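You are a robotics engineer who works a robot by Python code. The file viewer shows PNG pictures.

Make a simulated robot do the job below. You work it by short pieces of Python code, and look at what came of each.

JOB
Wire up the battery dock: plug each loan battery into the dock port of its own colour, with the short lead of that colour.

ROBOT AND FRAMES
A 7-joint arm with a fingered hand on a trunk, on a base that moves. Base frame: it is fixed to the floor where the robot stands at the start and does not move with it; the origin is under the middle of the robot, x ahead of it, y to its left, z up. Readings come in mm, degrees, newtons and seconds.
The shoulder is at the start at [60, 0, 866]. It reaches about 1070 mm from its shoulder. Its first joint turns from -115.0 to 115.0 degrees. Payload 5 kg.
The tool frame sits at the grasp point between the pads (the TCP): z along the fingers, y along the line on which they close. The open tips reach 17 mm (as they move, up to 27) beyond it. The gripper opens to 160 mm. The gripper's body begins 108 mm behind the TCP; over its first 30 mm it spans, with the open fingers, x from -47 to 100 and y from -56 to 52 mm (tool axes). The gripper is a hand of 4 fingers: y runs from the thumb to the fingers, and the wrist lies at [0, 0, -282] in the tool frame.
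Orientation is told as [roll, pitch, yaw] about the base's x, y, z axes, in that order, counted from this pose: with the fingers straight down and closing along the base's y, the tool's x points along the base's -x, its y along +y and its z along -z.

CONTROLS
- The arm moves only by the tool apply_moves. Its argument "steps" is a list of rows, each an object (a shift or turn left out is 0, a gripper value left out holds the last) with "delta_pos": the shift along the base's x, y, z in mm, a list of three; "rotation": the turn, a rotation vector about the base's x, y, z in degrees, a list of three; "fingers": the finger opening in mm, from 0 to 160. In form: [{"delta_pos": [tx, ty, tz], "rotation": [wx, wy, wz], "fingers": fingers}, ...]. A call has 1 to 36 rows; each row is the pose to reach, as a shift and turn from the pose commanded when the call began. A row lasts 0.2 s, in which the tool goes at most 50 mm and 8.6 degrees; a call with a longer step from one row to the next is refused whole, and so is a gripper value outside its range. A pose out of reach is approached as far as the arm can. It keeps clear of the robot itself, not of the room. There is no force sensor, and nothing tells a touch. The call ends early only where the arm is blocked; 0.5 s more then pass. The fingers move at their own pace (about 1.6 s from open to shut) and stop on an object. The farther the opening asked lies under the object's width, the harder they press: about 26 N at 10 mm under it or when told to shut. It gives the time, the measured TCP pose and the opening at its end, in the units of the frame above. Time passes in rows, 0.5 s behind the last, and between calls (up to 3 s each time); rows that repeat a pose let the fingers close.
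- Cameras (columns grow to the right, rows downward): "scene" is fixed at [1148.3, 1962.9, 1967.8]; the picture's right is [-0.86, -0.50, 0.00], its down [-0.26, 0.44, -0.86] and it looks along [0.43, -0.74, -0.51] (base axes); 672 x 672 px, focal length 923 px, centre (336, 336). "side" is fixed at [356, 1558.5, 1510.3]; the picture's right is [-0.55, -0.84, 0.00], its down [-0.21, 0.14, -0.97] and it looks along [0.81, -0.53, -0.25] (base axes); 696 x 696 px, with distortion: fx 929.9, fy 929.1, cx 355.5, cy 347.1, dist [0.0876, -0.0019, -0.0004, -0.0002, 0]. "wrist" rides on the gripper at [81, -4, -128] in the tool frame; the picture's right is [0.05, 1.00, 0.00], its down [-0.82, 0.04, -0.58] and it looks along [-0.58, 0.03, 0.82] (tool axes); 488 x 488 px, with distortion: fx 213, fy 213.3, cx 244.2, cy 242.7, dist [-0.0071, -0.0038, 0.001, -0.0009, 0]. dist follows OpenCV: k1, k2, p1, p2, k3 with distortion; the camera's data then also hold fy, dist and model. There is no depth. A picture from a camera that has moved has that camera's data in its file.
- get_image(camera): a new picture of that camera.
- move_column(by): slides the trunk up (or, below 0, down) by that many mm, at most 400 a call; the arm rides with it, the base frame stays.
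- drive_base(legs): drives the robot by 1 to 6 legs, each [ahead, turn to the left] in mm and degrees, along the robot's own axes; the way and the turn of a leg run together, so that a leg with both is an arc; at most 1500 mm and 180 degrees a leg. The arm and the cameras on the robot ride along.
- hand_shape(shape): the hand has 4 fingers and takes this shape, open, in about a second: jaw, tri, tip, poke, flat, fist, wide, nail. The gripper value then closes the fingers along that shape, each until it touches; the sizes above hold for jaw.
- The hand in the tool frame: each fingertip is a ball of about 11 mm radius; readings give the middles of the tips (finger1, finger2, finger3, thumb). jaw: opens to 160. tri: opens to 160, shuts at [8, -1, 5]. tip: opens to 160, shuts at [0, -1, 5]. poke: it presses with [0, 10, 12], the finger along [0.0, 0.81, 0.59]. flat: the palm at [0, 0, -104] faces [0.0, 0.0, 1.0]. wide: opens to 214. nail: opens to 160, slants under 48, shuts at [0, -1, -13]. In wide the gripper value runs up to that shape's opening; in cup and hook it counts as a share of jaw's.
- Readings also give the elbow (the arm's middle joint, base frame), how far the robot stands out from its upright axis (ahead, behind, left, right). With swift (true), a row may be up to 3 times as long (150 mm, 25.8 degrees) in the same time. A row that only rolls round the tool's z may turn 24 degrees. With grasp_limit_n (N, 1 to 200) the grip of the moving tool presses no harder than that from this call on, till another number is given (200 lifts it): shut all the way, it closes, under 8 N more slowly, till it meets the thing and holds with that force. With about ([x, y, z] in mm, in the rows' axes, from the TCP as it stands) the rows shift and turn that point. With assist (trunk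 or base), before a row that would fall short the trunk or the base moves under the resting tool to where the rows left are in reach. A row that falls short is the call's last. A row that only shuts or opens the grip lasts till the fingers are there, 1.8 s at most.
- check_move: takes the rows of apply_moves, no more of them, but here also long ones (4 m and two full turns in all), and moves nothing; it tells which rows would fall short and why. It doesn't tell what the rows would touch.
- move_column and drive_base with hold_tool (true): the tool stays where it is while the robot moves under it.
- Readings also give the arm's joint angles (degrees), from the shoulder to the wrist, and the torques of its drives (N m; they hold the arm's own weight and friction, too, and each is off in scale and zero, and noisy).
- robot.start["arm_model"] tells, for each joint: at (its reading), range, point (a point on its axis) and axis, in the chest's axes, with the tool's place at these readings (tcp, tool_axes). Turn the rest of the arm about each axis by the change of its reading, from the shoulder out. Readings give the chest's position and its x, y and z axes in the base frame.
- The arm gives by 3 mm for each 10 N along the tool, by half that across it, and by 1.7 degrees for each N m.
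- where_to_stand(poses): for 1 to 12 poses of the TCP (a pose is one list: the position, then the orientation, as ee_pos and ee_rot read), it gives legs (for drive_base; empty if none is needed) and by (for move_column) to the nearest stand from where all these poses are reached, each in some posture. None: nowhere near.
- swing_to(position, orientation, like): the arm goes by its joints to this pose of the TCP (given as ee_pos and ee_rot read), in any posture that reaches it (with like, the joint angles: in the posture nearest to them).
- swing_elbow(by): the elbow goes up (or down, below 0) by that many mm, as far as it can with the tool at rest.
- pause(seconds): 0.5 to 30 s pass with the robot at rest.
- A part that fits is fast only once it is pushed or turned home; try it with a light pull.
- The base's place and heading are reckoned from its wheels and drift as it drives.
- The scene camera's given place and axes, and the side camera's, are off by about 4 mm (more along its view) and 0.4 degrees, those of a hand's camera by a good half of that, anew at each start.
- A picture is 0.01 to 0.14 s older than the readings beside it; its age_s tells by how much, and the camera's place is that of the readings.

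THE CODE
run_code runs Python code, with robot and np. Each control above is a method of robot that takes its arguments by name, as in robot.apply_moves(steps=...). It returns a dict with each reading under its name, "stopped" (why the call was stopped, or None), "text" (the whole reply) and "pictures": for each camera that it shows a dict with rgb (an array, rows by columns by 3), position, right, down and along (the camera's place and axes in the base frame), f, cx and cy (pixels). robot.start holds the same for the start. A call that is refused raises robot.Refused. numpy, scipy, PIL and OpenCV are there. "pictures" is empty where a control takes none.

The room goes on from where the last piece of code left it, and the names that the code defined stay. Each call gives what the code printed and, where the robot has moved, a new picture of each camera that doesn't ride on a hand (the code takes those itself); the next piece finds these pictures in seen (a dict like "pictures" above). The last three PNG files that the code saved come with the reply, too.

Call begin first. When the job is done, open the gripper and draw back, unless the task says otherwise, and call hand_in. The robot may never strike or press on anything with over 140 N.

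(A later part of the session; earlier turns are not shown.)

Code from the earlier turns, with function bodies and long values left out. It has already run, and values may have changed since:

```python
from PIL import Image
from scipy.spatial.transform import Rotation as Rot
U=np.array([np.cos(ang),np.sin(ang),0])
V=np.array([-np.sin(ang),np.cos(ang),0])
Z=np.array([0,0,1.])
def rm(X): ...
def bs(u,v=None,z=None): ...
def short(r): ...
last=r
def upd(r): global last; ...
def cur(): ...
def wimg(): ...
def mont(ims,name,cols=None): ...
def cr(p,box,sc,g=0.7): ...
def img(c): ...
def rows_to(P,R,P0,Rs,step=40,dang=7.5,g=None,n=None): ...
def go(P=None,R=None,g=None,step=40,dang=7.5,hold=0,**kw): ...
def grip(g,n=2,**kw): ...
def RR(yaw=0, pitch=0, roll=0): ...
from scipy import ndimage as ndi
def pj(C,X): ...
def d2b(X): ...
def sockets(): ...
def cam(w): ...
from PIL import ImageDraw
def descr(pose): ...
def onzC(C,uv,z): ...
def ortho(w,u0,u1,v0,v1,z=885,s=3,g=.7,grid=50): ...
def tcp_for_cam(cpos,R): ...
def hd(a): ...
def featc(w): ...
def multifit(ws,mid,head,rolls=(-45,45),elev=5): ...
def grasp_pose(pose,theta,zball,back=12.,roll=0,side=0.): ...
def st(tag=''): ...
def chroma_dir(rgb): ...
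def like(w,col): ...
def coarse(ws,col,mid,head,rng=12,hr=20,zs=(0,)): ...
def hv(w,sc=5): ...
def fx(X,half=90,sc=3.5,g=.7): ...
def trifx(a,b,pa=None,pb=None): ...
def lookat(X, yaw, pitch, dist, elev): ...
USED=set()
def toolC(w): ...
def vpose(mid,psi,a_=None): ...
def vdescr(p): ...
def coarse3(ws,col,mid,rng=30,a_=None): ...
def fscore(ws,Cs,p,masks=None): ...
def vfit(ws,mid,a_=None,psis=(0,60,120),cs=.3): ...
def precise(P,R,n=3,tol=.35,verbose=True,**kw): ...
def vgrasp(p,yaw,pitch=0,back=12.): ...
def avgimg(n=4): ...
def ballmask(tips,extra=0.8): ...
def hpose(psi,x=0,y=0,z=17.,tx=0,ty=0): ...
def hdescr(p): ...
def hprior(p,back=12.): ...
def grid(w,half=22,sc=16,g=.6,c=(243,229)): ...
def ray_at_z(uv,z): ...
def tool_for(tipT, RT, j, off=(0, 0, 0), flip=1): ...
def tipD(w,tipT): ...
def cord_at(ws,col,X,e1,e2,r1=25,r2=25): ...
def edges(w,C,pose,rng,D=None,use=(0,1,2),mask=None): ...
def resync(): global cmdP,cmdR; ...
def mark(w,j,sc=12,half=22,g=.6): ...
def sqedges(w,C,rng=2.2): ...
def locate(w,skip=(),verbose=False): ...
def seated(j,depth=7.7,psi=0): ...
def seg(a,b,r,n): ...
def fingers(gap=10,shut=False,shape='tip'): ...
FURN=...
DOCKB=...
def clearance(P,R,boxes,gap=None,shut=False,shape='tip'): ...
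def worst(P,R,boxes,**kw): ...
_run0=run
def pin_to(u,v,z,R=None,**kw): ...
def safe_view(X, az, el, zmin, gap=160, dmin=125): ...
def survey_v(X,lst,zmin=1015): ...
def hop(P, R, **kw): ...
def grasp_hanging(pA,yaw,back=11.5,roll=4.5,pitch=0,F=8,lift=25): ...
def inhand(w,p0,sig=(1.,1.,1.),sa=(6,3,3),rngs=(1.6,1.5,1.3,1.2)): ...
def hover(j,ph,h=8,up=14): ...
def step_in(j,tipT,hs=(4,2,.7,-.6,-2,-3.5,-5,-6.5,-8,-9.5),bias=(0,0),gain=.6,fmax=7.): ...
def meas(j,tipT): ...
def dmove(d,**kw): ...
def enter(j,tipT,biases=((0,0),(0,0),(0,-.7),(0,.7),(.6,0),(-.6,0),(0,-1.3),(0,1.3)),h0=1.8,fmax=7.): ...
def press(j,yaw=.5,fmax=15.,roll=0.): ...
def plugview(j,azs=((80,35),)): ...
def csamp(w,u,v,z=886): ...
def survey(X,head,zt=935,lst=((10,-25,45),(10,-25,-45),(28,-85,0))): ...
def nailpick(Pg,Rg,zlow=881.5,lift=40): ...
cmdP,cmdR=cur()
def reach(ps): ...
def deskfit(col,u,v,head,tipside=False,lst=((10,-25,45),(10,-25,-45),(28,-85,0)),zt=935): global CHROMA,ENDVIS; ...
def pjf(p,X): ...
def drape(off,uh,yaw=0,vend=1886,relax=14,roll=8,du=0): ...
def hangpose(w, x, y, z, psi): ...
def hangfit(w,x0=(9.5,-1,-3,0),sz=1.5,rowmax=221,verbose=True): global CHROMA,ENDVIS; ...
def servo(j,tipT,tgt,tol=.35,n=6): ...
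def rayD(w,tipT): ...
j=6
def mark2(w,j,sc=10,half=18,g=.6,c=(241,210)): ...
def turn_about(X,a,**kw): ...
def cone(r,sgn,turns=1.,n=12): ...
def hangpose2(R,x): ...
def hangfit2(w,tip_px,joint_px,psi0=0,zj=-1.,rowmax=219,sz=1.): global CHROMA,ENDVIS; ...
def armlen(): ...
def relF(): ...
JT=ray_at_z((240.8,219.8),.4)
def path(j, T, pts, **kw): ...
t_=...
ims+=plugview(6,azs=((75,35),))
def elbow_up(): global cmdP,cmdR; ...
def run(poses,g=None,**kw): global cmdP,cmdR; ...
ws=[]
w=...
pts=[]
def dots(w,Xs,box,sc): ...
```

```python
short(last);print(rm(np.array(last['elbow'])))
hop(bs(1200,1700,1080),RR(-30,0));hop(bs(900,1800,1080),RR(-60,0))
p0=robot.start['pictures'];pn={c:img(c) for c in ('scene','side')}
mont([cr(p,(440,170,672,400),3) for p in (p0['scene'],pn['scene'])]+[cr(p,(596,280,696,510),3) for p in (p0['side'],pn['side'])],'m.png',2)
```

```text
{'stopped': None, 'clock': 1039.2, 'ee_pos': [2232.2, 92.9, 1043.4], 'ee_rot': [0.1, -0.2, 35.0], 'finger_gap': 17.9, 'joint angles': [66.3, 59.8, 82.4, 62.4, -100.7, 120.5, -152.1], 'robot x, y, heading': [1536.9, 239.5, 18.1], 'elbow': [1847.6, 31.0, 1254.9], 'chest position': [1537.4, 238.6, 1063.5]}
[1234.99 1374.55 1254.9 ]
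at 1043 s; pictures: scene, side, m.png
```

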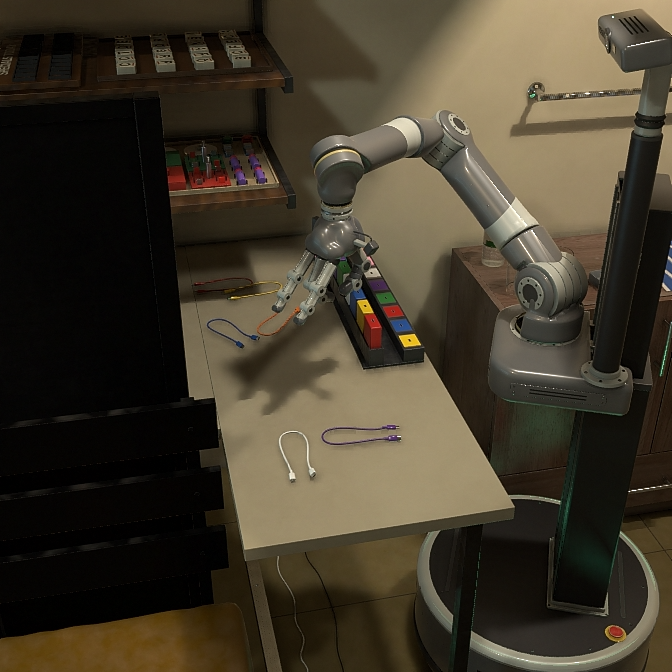

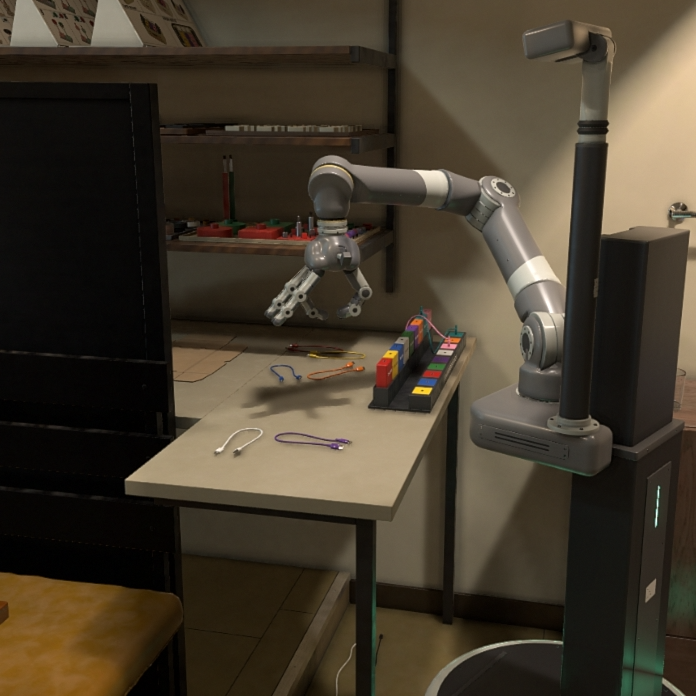

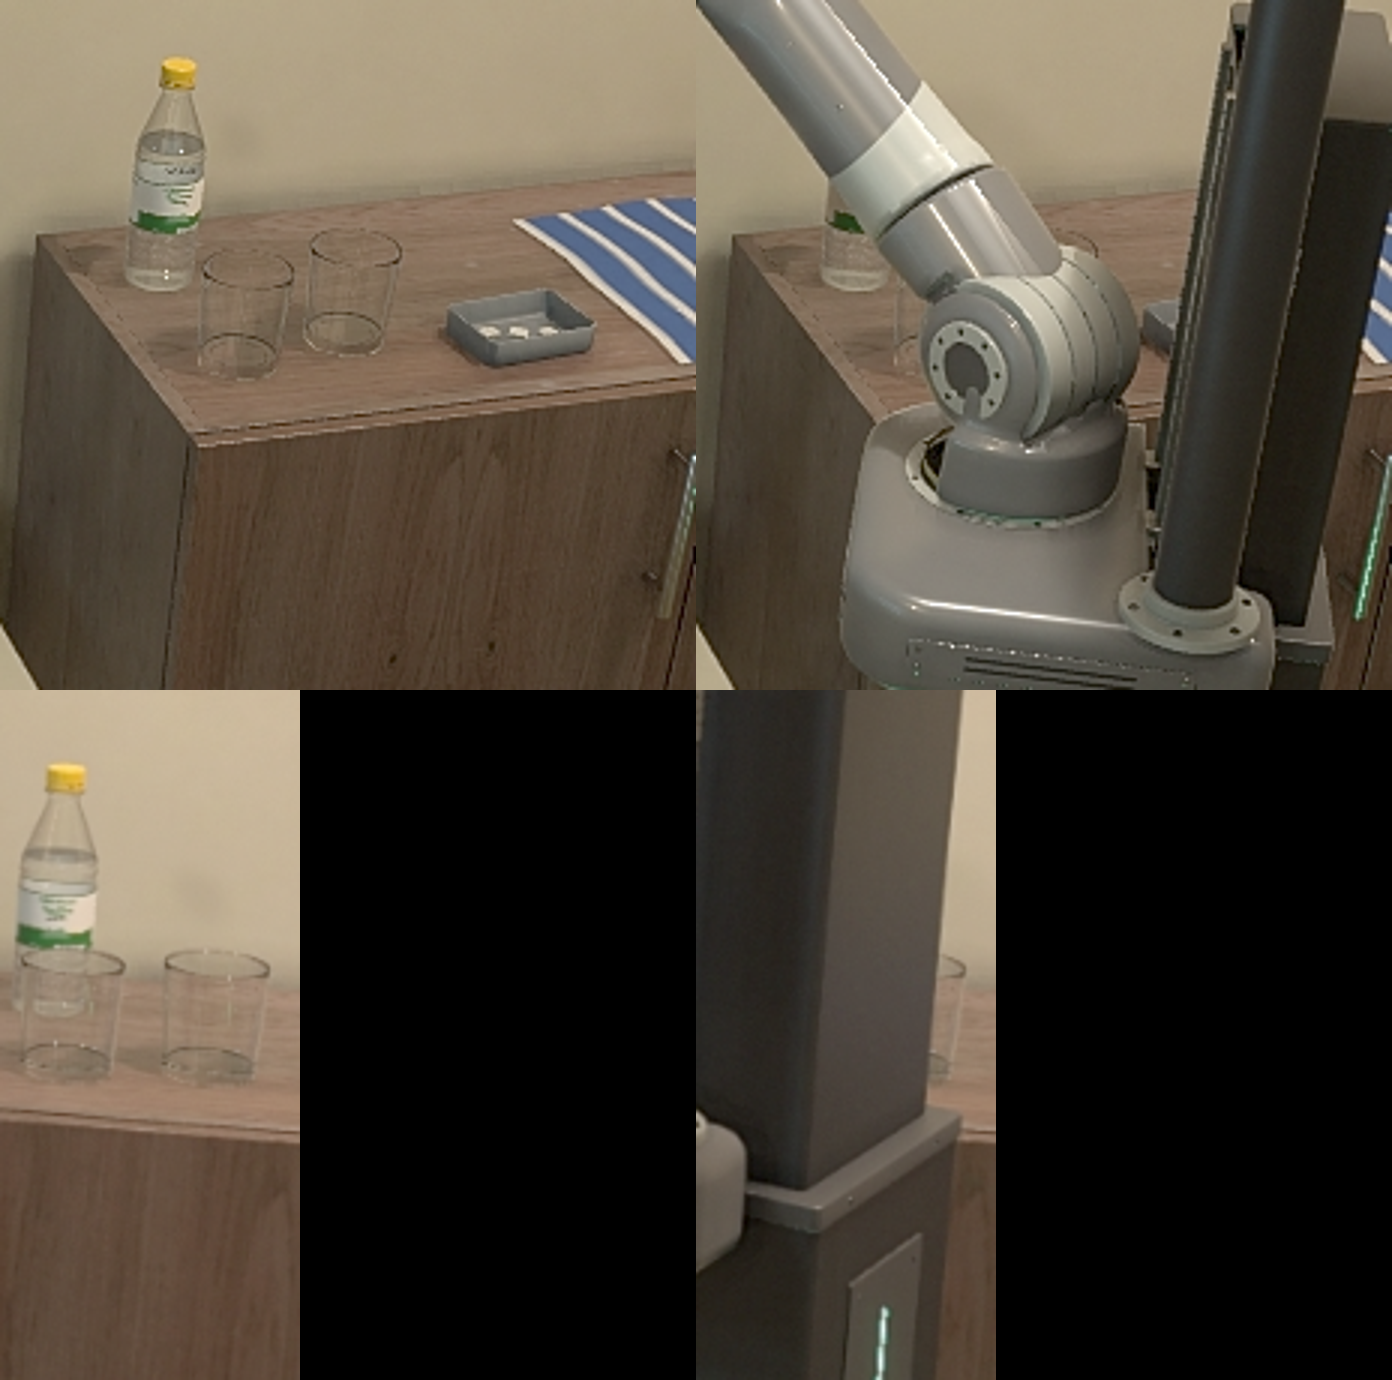

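```python
def plugboxes(skip=()):
    out={}
    for j in USED:
        if j in skip: continue
        s=rm(d2b(sockets()[j]));out['plug%d'%j]=(s+[-5.5,-4,0],s+[5.5,4,18])
    return out
CAGE=np.array([0,-1.5,-3.6])
def dockclear(P,R,gap=16,skip=()):
    B_={**DOCKB,**plugboxes(skip)};return worst(P,R,B_,gap=gap,shape='nail'),worst(P,R,B_,gap=2,shut=True,shape='nail'),worst(P,R,FURN,gap=gap)
Xc=bs(1387,1668,963.7)
for ya,pi,ro in ((-210,-20,6),(-210,-20,10),(-200,-20,8),(-216,-25,10)):
    R=RR(ya,pi,ro);print(ya,pi,ro,dockclear(Xc-R@CAGE,R))
Rg=RR(-210,-20,8);Pg=Xc-Rg@CAGE
upd(robot.swing_elbow(by=200));resync()
go(bs(1050,1700,1090),RR(-130,0));go(bs(1150,1680,1090),RR(-210,-10,8))
ps=rows_to(Pg+Z*70,Rg,cmdP,cmdR)+rows_to(Pg,Rg,Pg+Z*70,Rg);print(reach(ps)[0])
go(Pg+Z*70,Rg,hold=1);short(last);w=wimg();locate(w)
mont([dots(w,pts[:3],(144,100,344,300),3.5)],'m.png')
```

```text
-210 -20 6 (('bats', -5.0, [0, -51, -30]), ('bats', -3.2, [0, -47, -30]), ('shelf1', 93.5, [88, -4, -137]))
-210 -20 10 (('bats', -7.3, [0, -51, -30]), ('bats', -5.3, [0, -47, -30]), ('shelf1', 88.8, [88, -4, -137]))
-200 -20 8 (('bats', 2.1, [0, -39, -13]), ('bats', 3.8, [0, -47, -30]), ('shelf1', 91.7, [88, -4, -137]))
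-216 -25 10 (('bats', -11.1, [0, -51, -30]), ('bats', -8.8, [0, -47, -30]), ('shelf1', 99.0, [88, -4, -137]))
True
{'stopped': None, 'clock': 1053.9, 'ee_pos': [2167.6, 114.5, 1027.1], 'ee_rot': [8.0, 19.8, -167.1], 'finger_gap': 17.9, 'joint angles': [57.4, 13.4, 28.2, 105.0, -20.5, 48.9, 57.5], 'robot x, y, heading': [1536.9, 239.5, 18.1], 'elbow': [1702.5, 192.9, 1433.0], 'chest position': [1538.0, 238.4, 1062.8]}
at 1054 s; pictures: scene, side, m.png
```

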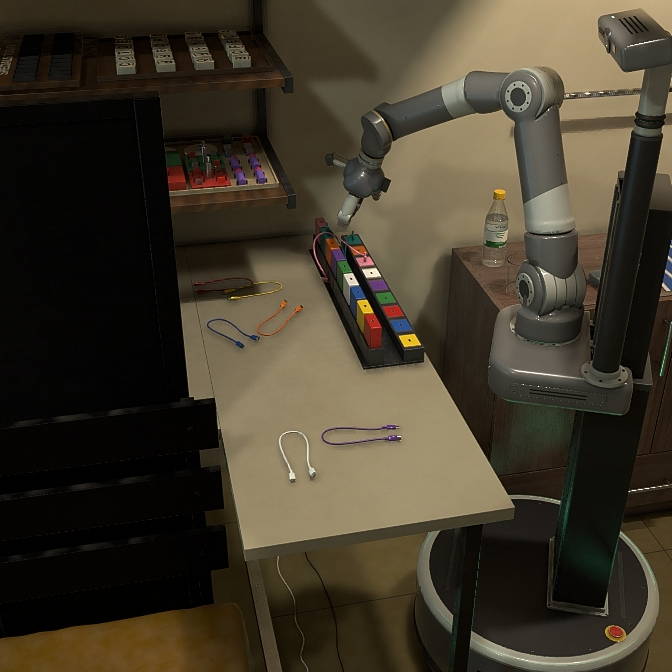

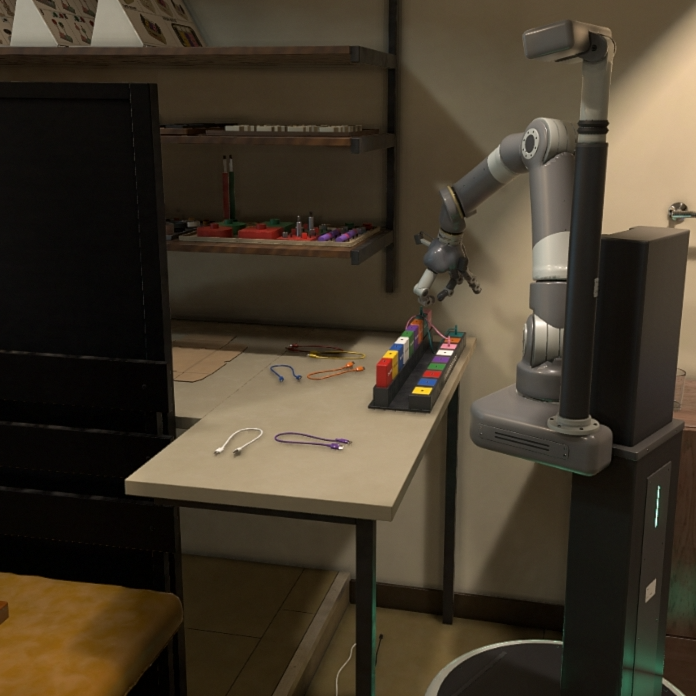

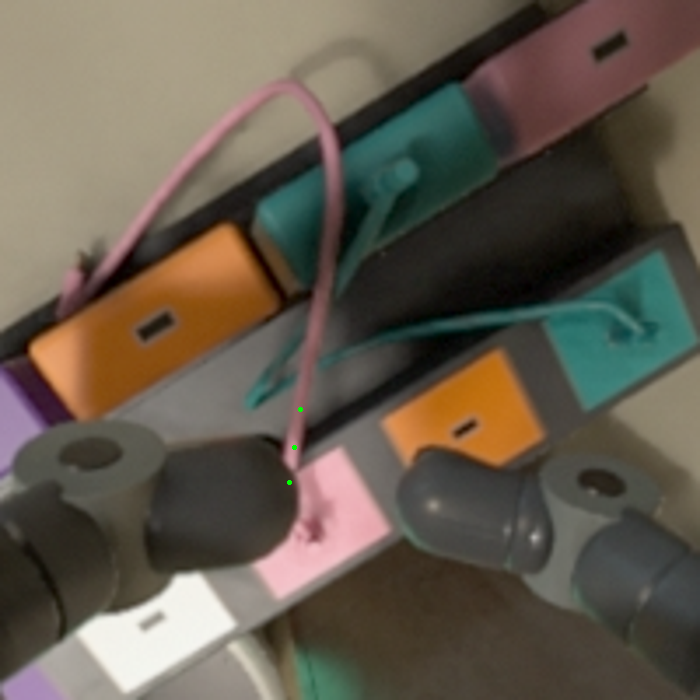

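```python
Xc=bs(1384.7,1665,961.7)
Rg=RR(-195,-20,5);Pg=Xc-Rg@CAGE;c_=dockclear(Pg,Rg);print(c_);assert min(x[1] for x in c_)>3
go(Pg+Z*40,Rg,g=18,step=15);go(Pg+Z*14,step=8,hold=1);w0=precise(Pg+Z*14,Rg,n=2,verbose=False)
go(cmdP-Z*14,step=5,hold=1);w1=precise(Pg,Rg,n=4,tol=.7)
grip(0,4,grasp_limit_n=5);st('shut');w2=wimg()
go(cmdP+Z*12+V*(-3),step=4,hold=1);st('up');w3=wimg()
mont([cr(w,(194,160,294,280),4) for w in (w0,w1,w2,w3)],'m.png',4)
```

```text
(('bats', 9.1, [0, -39, -13]), ('bats', 10.9, [0, -33, -13]), ('shelf1', 97.7, [88, -4, -137]))
 prec (3, 109) [0.87 0.9  0.35] [ 0.23 -0.21  0.26]
 prec (3, 106) [ 0.55 -0.65  0.02] [ 0.    0.45 -0.19]
 prec (3, 105) [-0.64 -0.69  0.5 ] [-0.22 -0.09 -0.23]
 prec (3, 105) [-0.2   0.64 -0.66] [ 0.36 -0.15  0.32]
shut err [ 1.65  0.34 -1.79] rot [-0.17 -0.28  0.36] gap 0.0 tips [[0.6, 6.7, -10.2], [-0.5, -12.4, -13.5]] idle -8.5 -8.4 tq [0.7, -19.8, 2.98, -7.67, -0.07, -0.53, 0.08]
up err [ 0.74 -0.72 -1.99] rot [-0.17 -0.28  0.36] gap 0.0 tips [[0.6, 6.7, -10.2], [-0.5, -12.4, -13.5]] idle 0.9 1.7 tq [-0.21, -20.2, 3.65, -9.13, 0.25, -1.0, 0.08]
at 1063 s; pictures: scene, side, m.png
```

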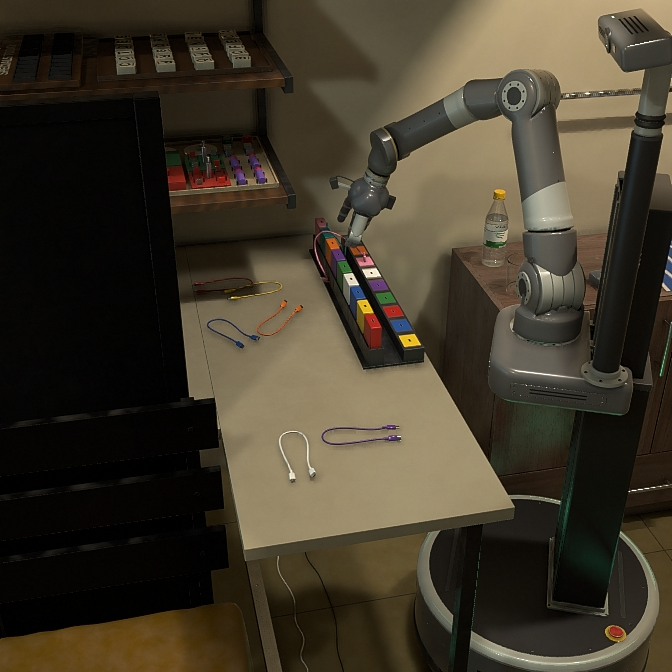

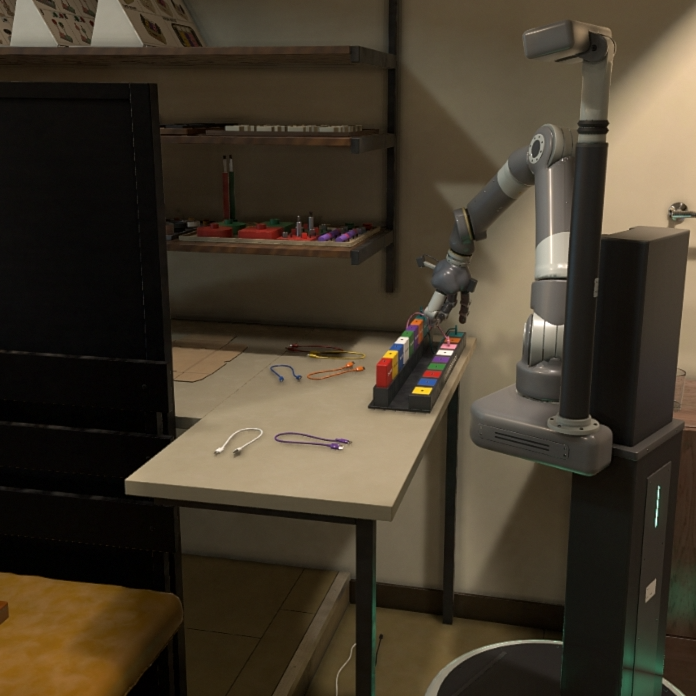

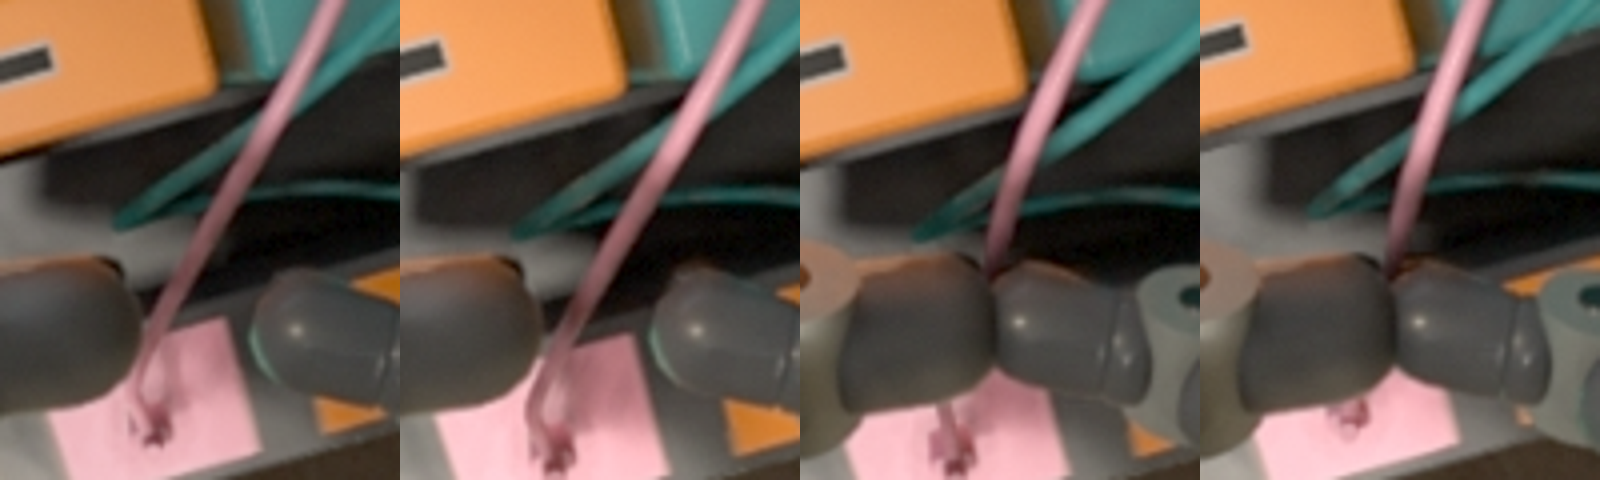

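```python
def anchor(j): return d2b(sockets()[j]+np.array([0,0,15.4]))
def slide_pose(j,r,head,el,pitch=None,roll=4):
    pitch=-min(el-12,28) if pitch is None else pitch
    R=RR(head+180-90-360,pitch,roll);X=anchor(j)+r*(hd(head)*np.cos(np.radians(el))+Z*np.sin(np.radians(el)))
    return X-R@CAGE,R
grip(0,2,grasp_limit_n=1.5);st()
ims=[]
for r_,h_,e_ in ((70,75,45),(100,90,47),(150,122,47)):
    P,R=slide_pose(6,r_,h_,e_);print(rm(P),dockclear(P,R,gap=2))
    go(P,R,step=4,dang=3,hold=1);st();w=wimg();ims.append(cr(w,(164,100,324,340),2.5))
mont(ims,'m.png');mont(fx(bs(1350,1690,980),half=50,sc=6),'f.png')
```

```text
err [ 0.74 -0.58 -1.99] rot [-0.17 -0.28  0.36] gap 0.0 tips [[0.6, 6.7, -10.2], [-0.5, -12.4, -13.5]] idle -4.0 -4.1 tq [0.09, -20.7, 3.57, -9.01, 0.31, -1.02, 0.1]
[1384.16 1673.75  982.51] (('bats', 7.5, [0, -33, -13]), ('bats', 7.5, [0, -33, -13]), ('shelf1', 109.5, [88, -4, -137]))
 err [ 2.43 -2.96 -3.11] rot [-0.08 -0.44  0.5 ] gap 0.0 tips [[0.3, 6.6, -9.4], [-0.5, -12.4, -13.5]] idle -9.4 -9.1 tq [-1.29, -20.11, 6.11, -11.12, 1.73, -1.64, 0.04]
[1370.98 1694.64 1006.15] (('bats', 21.4, [0, -19, -2]), ('bats', 20.4, [-30, 100, 4]), ('shelf1', 91.7, [88, -4, -137]))
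 err [ 1.54 -1.24 -2.25] rot [ 0.06 -0.22  0.25] gap 0.0 tips [[0.3, 7.3, -10.7], [0.3, -10.2, -14.4]] idle -10.0 -9.4 tq [0.51, -18.62, 4.14, -7.98, 0.46, -0.4, 0.06]
[1315.64 1713.88 1042.71] (('plug16', 49.4, [-30, 124, -14]), ('plug16', 35.3, [-30, 100, 4]), ('shelf1', 56.0, [30, 110, -25]))
 err [ 1.81  1.5  -0.81] rot [-0.15 -0.11  0.08] gap 0.0 tips [[0.3, 7.3, -10.7], [0.3, -10.2, -14.4]] idle -10.1 -8.7 tq [0.35, -18.75, 5.35, -7.85, 0.95, 0.22, 0.04]
at 1074 s; pictures: scene, side, m.png, f.png
```

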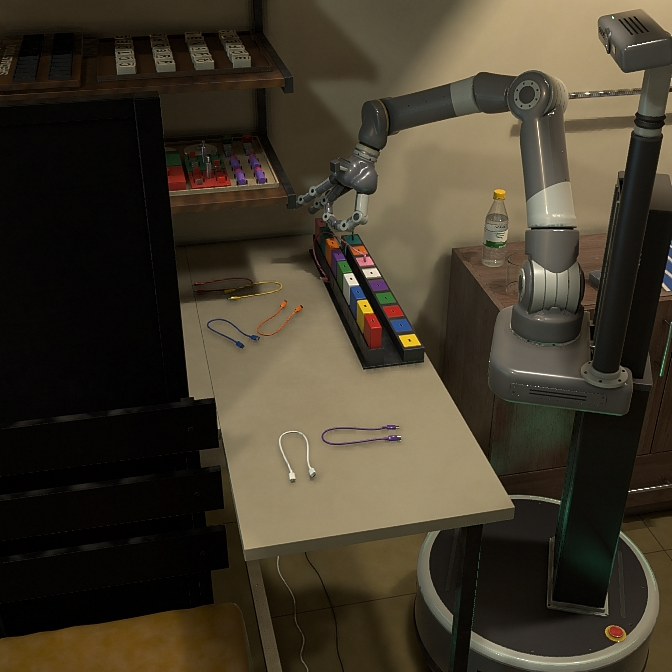

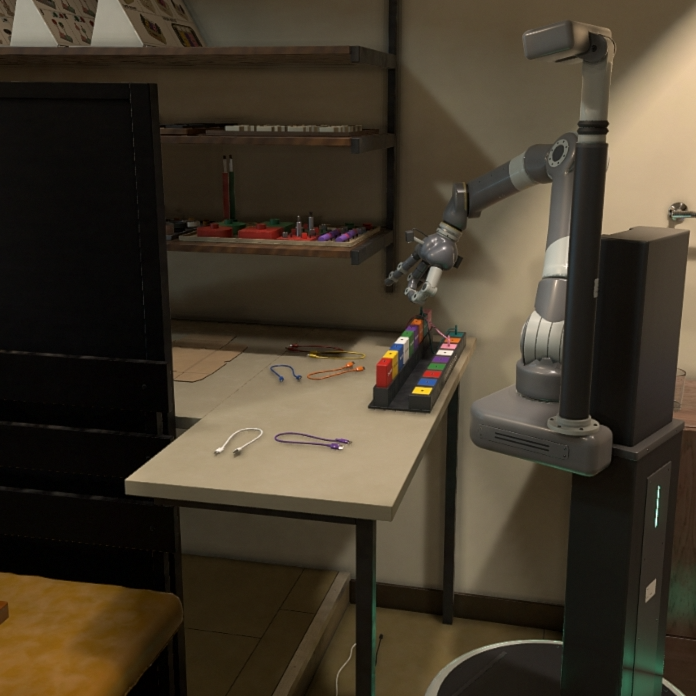

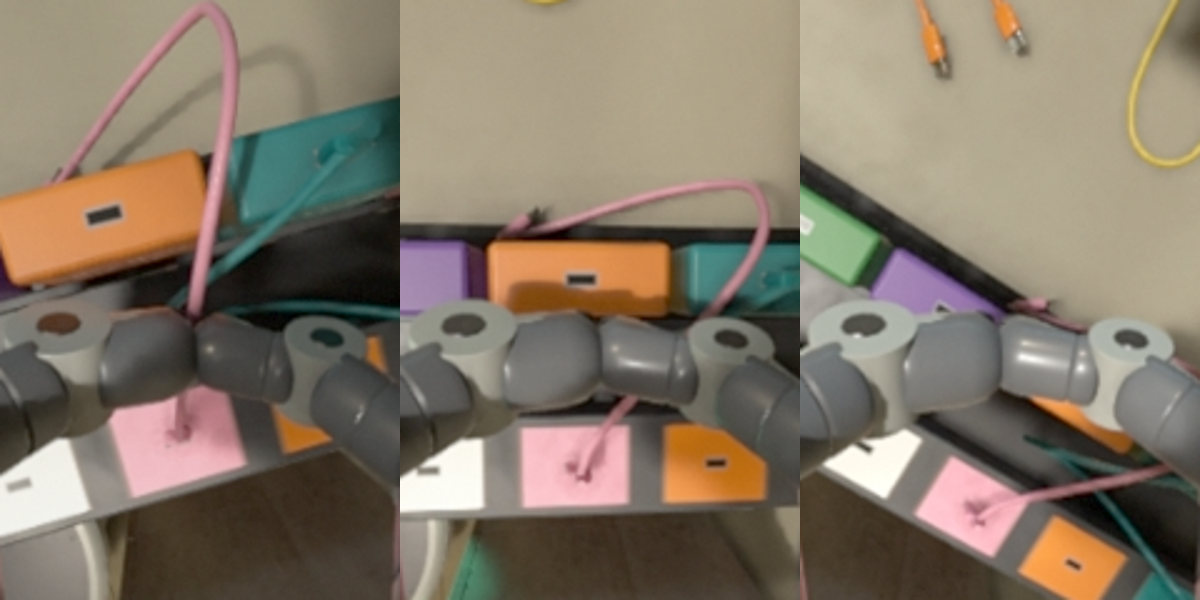

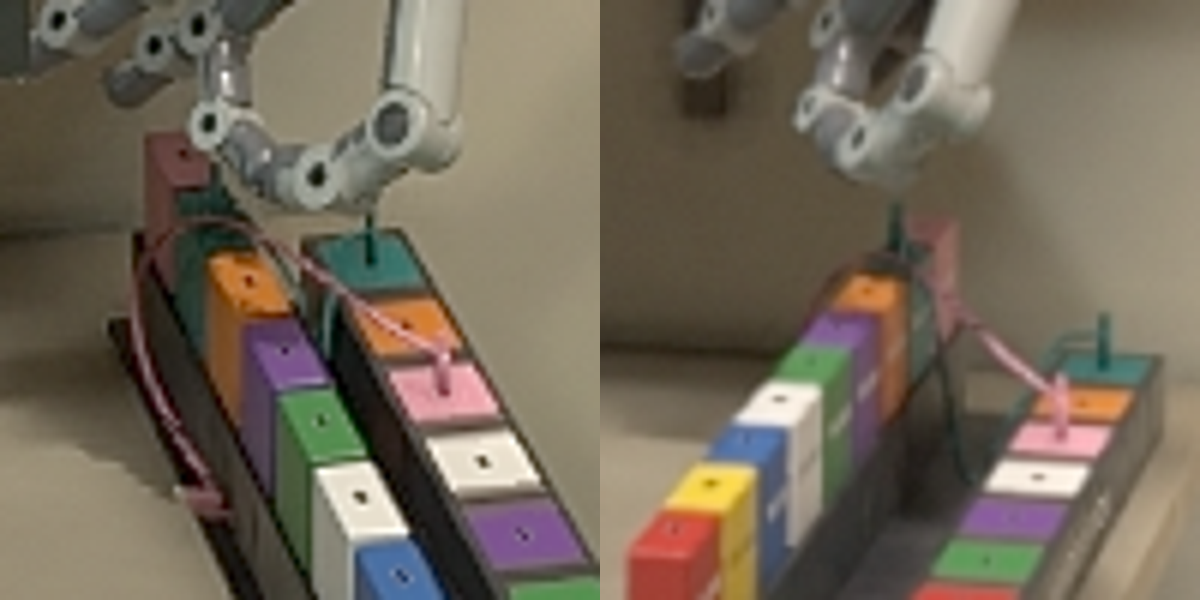

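```python
def ridge(w,col):
    k='R'+col
    if k not in w: L=like(w,col);w[k]=ndi.gaussian_filter(L,1.3)-ndi.gaussian_filter(L,5)
    return w[k]
def cord_at2(ws,col,X,e1,e2,r1=25,r2=25):
    g1=np.arange(-r1,r1+.1,.5);g2=np.arange(-r2,r2+.1,.5);A_,B_=np.meshgrid(g1,g2);Xs=X+A_[...,None]*e1+B_[...,None]*e2;sc=[]
    for w in ws:
        uv=pj(cam(w),Xs);sc.append(ndi.map_coordinates(ridge(w,col),[uv[...,1],uv[...,0]],order=1))
    sc=np.mean(sc,0)+np.min(sc,0);i=np.unravel_index(sc.argmax(),sc.shape);return Xs[i],sc.max()/2
grip(18,3,grasp_limit_n=200)
ws=[]
for u_ in (1310,1385,1450):
    hop(bs(u_,1640,1040),RR(-180,-10,4),g=18);w=wimg();locate(w);ws.append(w)
pts=[]
for v_ in (1650,1658,1666,1674,1682):
    Xc,s_=cord_at2(ws,'pink',bs(1390,v_,962),U,Z,25,20);print(rm(Xc),s_);pts.append(Xc)
mont([dots(w,pts,(144,120,344,320),3) for w in ws],'m.png');short(last)
```

```text
[1415. 1650.  949.] 0.28792208742336356
[1381. 1658.  958.] 0.2831785916359172
[1391.  1666.   969.5] 0.34244364716690817
[1393.5 1674.   967.5] 0.364866954906617
[1400.5 1682.   977.5] 0.41731408118501584
{'stopped': None, 'clock': 1080.9, 'ee_pos': [2191.2, 55.2, 1039.0], 'ee_rot': [4.1, 9.7, -137.3], 'finger_gap': 17.0, 'joint angles': [66.1, 29.6, 37.8, 82.2, -34.4, 77.0, 14.9], 'robot x, y, heading': [1536.9, 239.5, 18.1], 'elbow': [1761.1, 112.3, 1383.2], 'chest position': [1538.6, 240.3, 1064.3]}
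at 1081 s; pictures: scene, side, m.png
```

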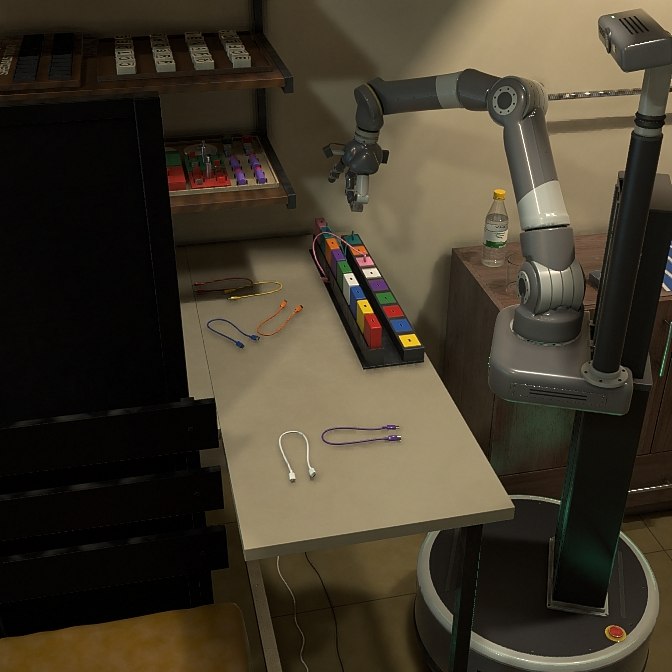

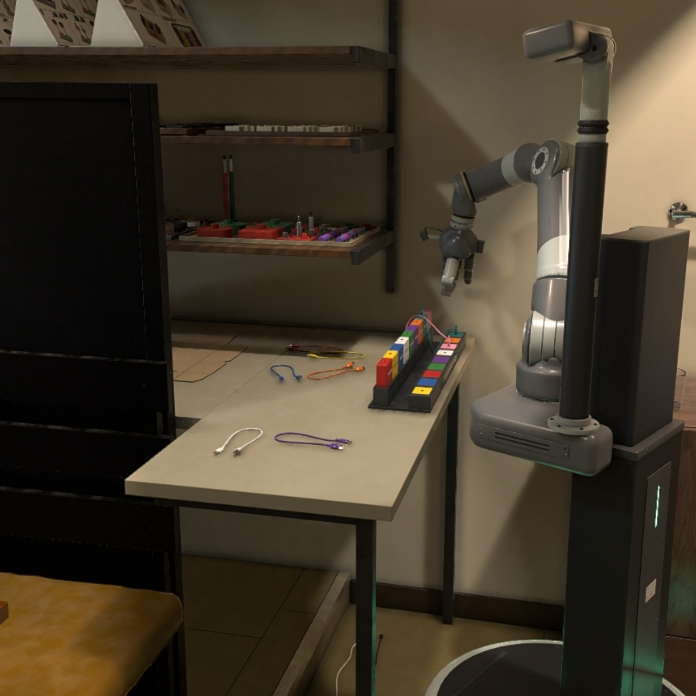

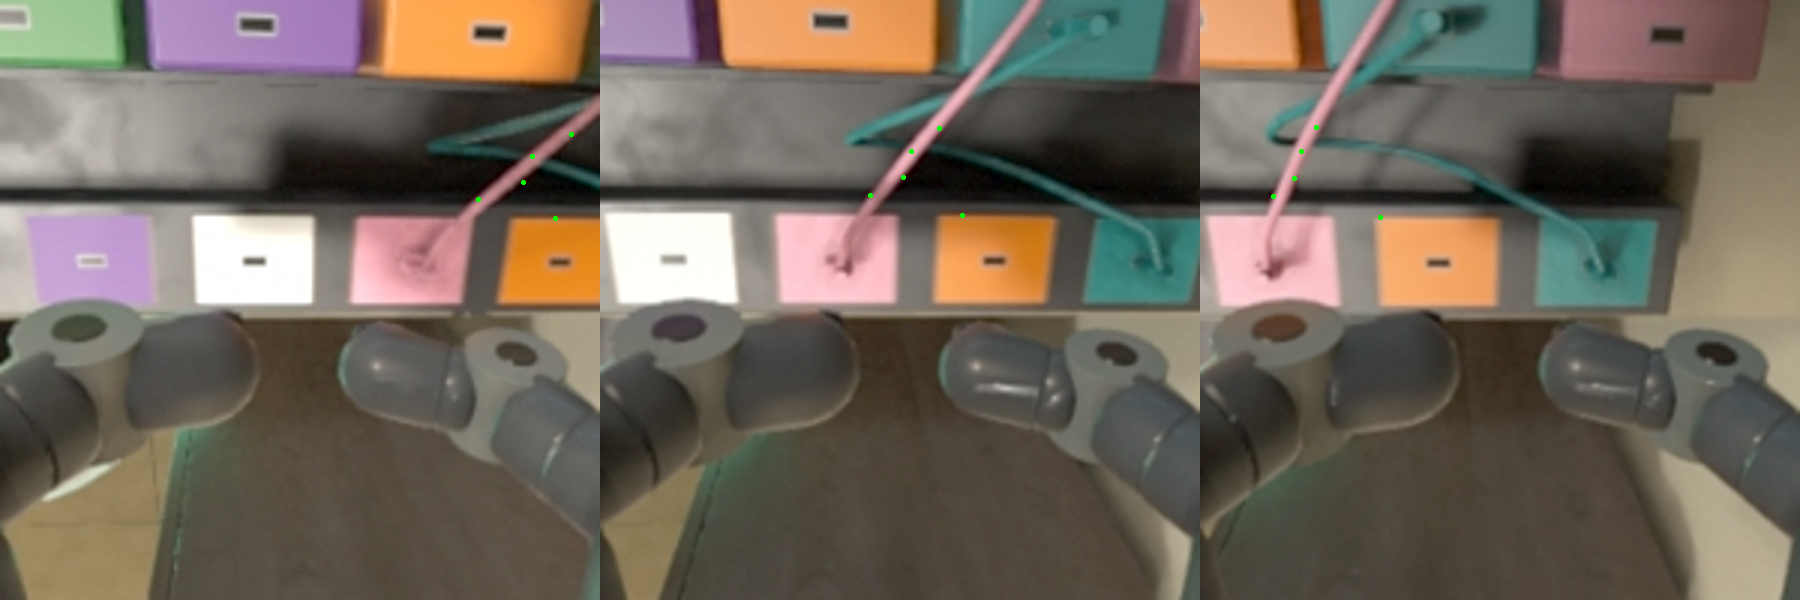

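```python
Xc=bs(1386.3,1665,962.2)
Rg=RR(-195,-20,5);Pg=Xc-Rg@CAGE
go(Pg+Z*40,Rg,g=18,step=15);go(Pg+Z*14,step=8,hold=1);w0=precise(Pg+Z*14,Rg,n=2,verbose=False)
go(cmdP-Z*14,step=5,hold=1);w1=precise(Pg,Rg,n=4,tol=.7,verbose=False)
grip(3,4,grasp_limit_n=2);st('shut');w2=wimg();ims=[cr(w,(194,160,294,280),4) for w in (w1,w2)]
for r_,h_,e_ in ((60,70,40),(75,75,42)):
    P,R=slide_pose(6,r_,h_,e_,pitch=-28);print(rm(P),dockclear(P,R,gap=2)[0])
    go(P,R,step=3,dang=3,hold=1);st();w=wimg();ims.append(cr(w,(194,160,294,280),4))
mont(ims,'m.png',4)
```

```text
shut err [0.55 0.13 0.08] rot [ 0.04 -0.29  0.19] gap 0.0 tips [[-0.1, 6.6, -10.4], [-0.6, -11.7, -12.6]] idle -9.0 -7.3 tq [0.72, -19.35, 3.69, -7.5, -0.03, -0.53, 0.06]
[1387.16 1668.94  971.58] ('bats', 6.2, [0, -33, -13])
 err [ 1.5  -2.54 -2.88] rot [-0.04 -0.22  0.25] gap 0.0 tips [[-0.1, 6.6, -10.4], [-0.6, -11.7, -12.6]] idle -10.2 -6.5 tq [-0.35, -19.01, 5.24, -9.46, 0.77, -1.66, 0.07]
[1385.77 1679.77  983.19] ('bats', 3.2, [0, -33, -13])
 err [ 1.13 -2.04 -2.19] rot [-0.33 -0.33  0.42] gap 0.0 tips [[-0.6, 6.8, -11.5], [-0.6, -11.7, -12.6]] idle -10.2 -6.5 tq [-1.38, -19.37, 6.66, -10.75, 1.25, -1.79, 0.03]
at 1090 s; pictures: scene, side, m.png
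```

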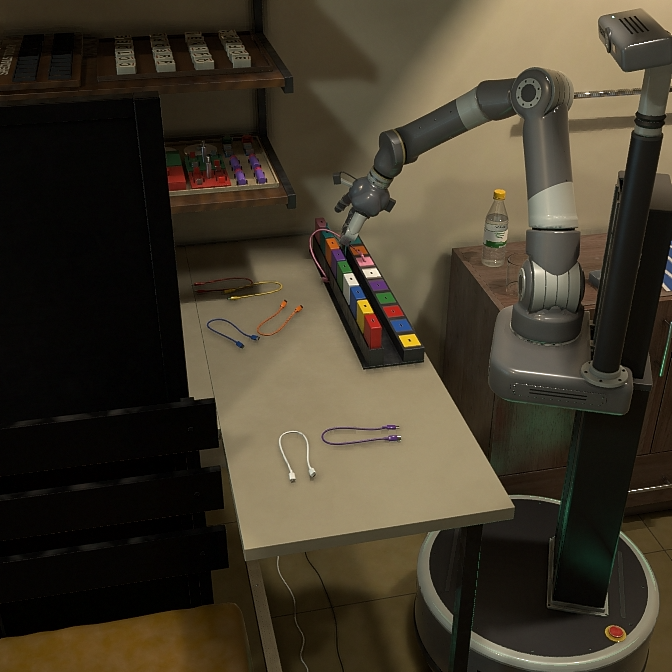

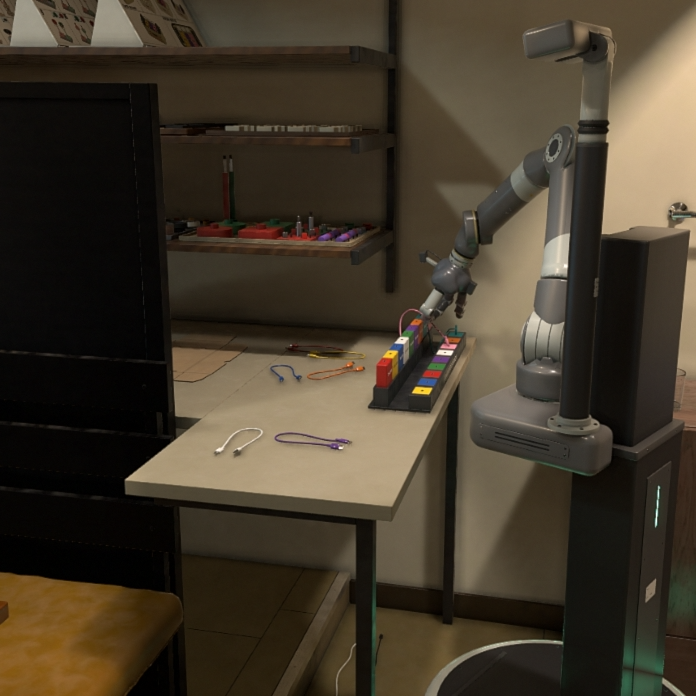

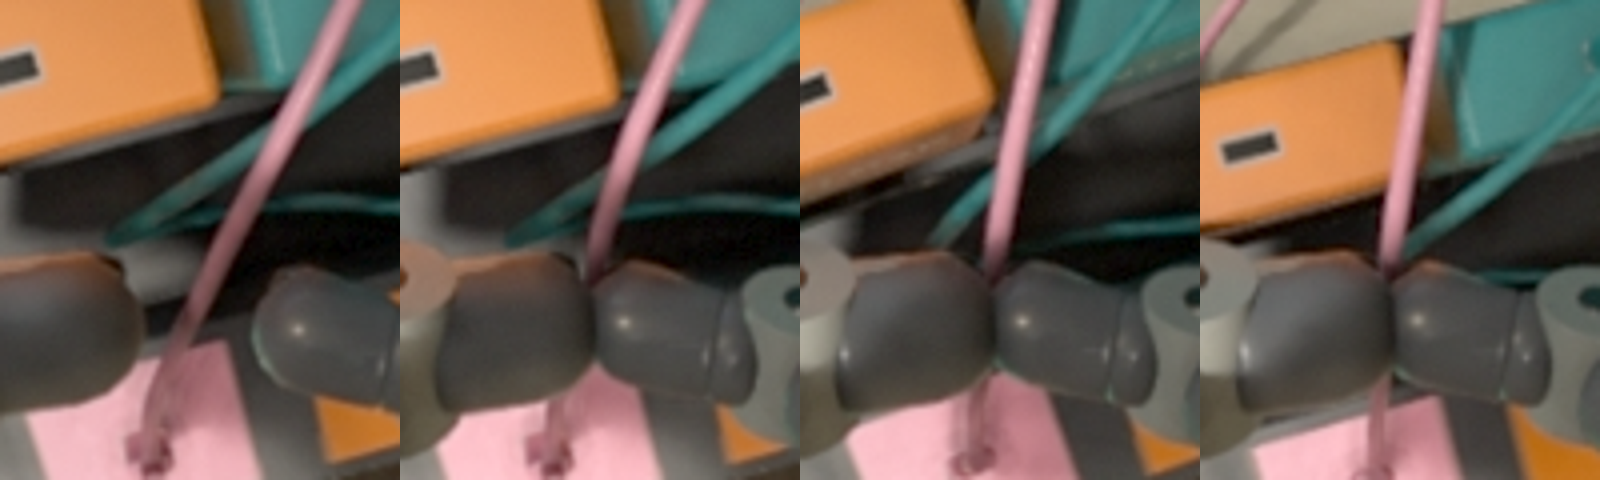

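```python
P,R=slide_pose(6,66,75,42,pitch=-28);go(P,R,step=3,hold=1);st('slack');ims=[cr(wimg(),(194,160,294,280),4)]
grip(6,4);st('six');ims.append(cr(wimg(),(194,160,294,280),4))
P,R=slide_pose(6,80,78,47,pitch=-28);print(dockclear(P,R,gap=6)[0]);go(P,R,step=3,hold=1);st('pull');ims.append(cr(wimg(),(194,160,294,280),4))
mont(ims,'m.png',4)
```

```text
slack err [ 0.96  0.31 -1.77] rot [-0.29 -0.22  0.34] gap 0.0 tips [[0.5, 5.7, -11.0], [-0.6, -11.7, -12.6]] idle -10.2 -6.5 tq [0.74, -17.37, 4.2, -7.88, 0.11, -0.68, 0.04]
six err [ 1.04 -0.04 -1.87] rot [-0.29 -0.32  0.33] gap 6.2 tips [[0.2, 13.7, -12.7], [0.0, -16.2, -13.3]] idle -14.4 -9.9 tq [0.56, -17.56, 4.15, -7.49, 0.12, -0.66, 0.07]
('bats', 10.7, [0, -35, -13])
pull err [ 1.34 -0.87 -1.62] rot [-0.49 -0.42  0.32] gap 6.2 tips [[0.2, 13.7, -12.7], [0.0, -16.2, -13.3]] idle -14.4 -13.8 tq [1.12, -17.34, 4.42, -7.73, 0.31, -0.66, 0.0]
at 1095 s; pictures: scene, side, m.png
```

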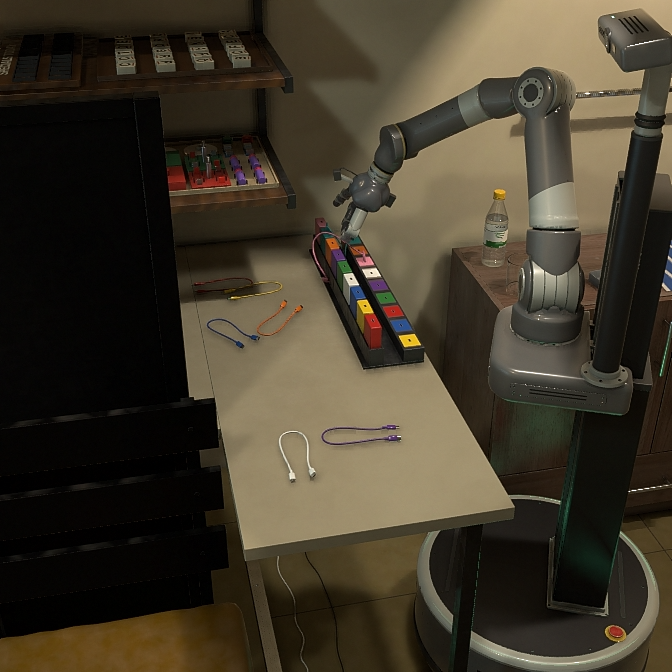

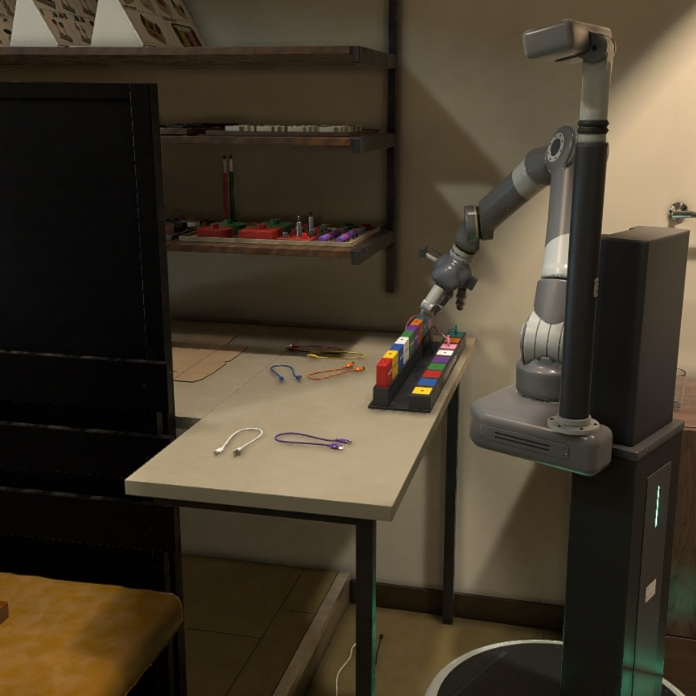

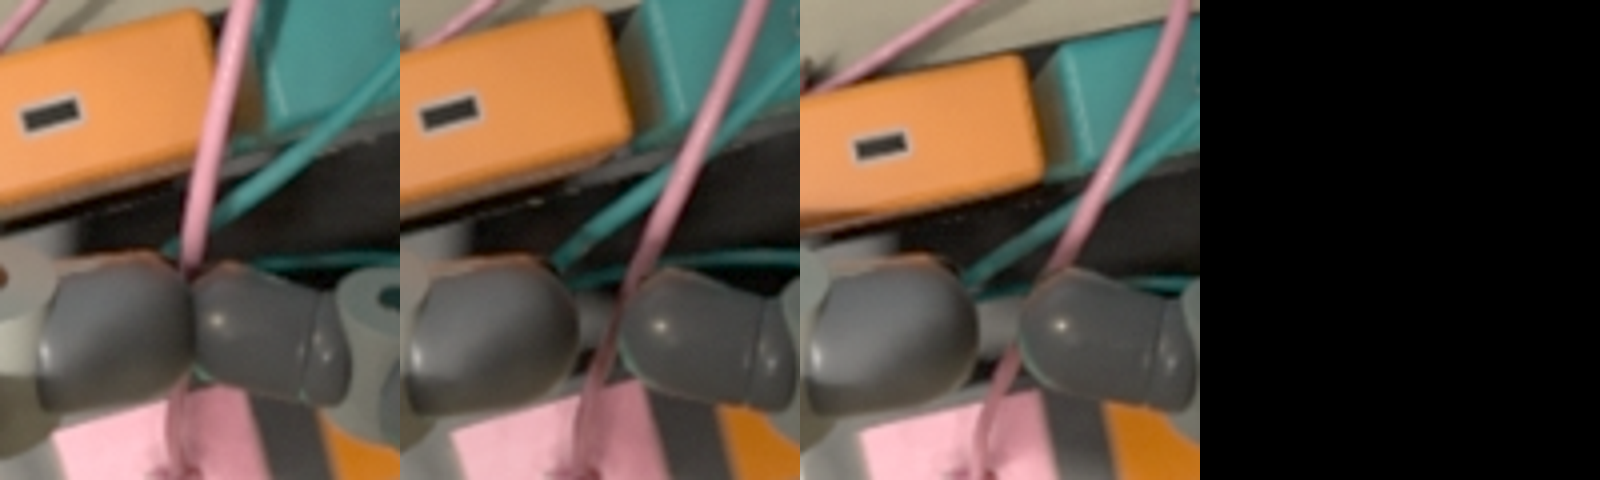

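```python
RING=np.array([0,-1.5,-20.5])
cordpts=np.array([[1374,1650,951.5],[1381,1658,958],[1386.3,1665,962.2],[1393.5,1674,968.5],[1400.5,1682,974.5]])
res_=[]
for X_ in cordpts:
    for ya in (-165,-172,-180,-188,-195):
        for pi in (0,-10,-20,-30):
            for ro in (5,12,20,28):
                R=RR(ya,pi,ro);P=bs(*X_)-R@RING;c_=dockclear(P,R,gap=14);res_.append((min(x[1] for x in c_),tuple(X_),ya,pi,ro,c_[:2]))
res_.sort(key=lambda r:-r[0])
for r in res_[:10]:print(r)
```

```text
(12.9, (np.float64(1381.0), np.float64(1658.0), np.float64(958.0)), -188, -20, 20, (('bats', 12.9, [0, -39, -13]), ('bar', 13.3, [0, -33, -13])))
(12.0, (np.float64(1381.0), np.float64(1658.0), np.float64(958.0)), -180, -30, 28, (('bar', 12.0, [0, -39, -13]), ('bar', 12.6, [0, -33, -13])))
(11.0, (np.float64(1381.0), np.float64(1658.0), np.float64(958.0)), -188, -20, 28, (('holder', 11.0, [0, -39, -13]), ('bar', 11.4, [0, -33, -13])))
(10.2, (np.float64(1381.0), np.float64(1658.0), np.float64(958.0)), -188, -10, 20, (('bar', 10.2, [0, -39, -13]), ('bar', 10.9, [0, -33, -13])))
(10.1, (np.float64(1381.0), np.float64(1658.0), np.float64(958.0)), -195, -20, 12, (('bats', 10.1, [0, -39, -13]), ('bats', 11.0, [0, -61, -47])))
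(9.8, (np.float64(1381.0), np.float64(1658.0), np.float64(958.0)), -188, -30, 20, (('bats', 9.8, [0, -39, -13]), ('bats', 11.4, [0, -33, -13])))
(9.4, (np.float64(1381.0), np.float64(1658.0), np.float64(958.0)), -188, -10, 12, (('bar', 13.6, [0, -39, -13]), ('plug8', 9.4, [-30, 100, 4])))
(8.6, (np.float64(1381.0), np.float64(1658.0), np.float64(958.0)), -195, -10, 12, (('bats', 8.6, [0, -62, -47]), ('bats', 8.8, [0, -61, -47])))
(8.2, (np.float64(1386.3), np.float64(1665.0), np.float64(962.2)), -180, -20, 28, (('bats', 8.8, [0, -39, -13]), ('bats', 8.2, [30, 100, 4])))
(8.1, (np.float64(1381.0), np.float64(1658.0), np.float64(958.0)), -188, -30, 28, (('bats', 8.1, [0, -39, -13]), ('bats', 10.0, [0, -33, -13])))
at 1095 s; pictures: none, as the robot has not moved
```

```python
Rg=RR(-188,-20,20);Pg=bs(1381,1658,958)-Rg@RING;az=Rg[:,2]
go(cmdP+Z*25,g=14,step=10);go(Pg-az*55,Rg,step=12,dang=5);w0=precise(Pg-az*55,Rg,n=2,verbose=False)
go(cmdP+az*30,step=6,hold=1);w1=wimg()
go(cmdP+az*25,step=5,hold=1);w2=precise(Pg,Rg,n=2,tol=1,verbose=False)
grip(0,4,grasp_limit_n=4);st('shut');w3=wimg()
go(cmdP-az*22,step=4,hold=1);st('up');w4=wimg()
mont([cr(w,(194,170,294,310),3.6) for w in (w0,w1,w2,w3,w4)],'m.png',5)
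```

```text
shut err [ 1.21 -0.   -1.88] rot [-0.38  0.05  0.46] gap 0.2 tips [[0.3, 10.0, -10.7], [-0.5, -11.5, -12.8]] idle -4.6 -6.1 tq [0.68, -18.27, 2.73, -7.51, -0.5, -0.98, 0.1]
up err [ 2.32 -0.75 -4.8 ] rot [-0.21 -0.08  0.22] gap 0.2 tips [[0.5, 9.2, -10.5], [0.0, -13.0, -12.7]] idle -1.1 -6.2 tq [-0.36, -19.08, 4.08, -10.31, -0.19, -2.07, 0.06]
at 1105 s; pictures: scene, side, m.png
```

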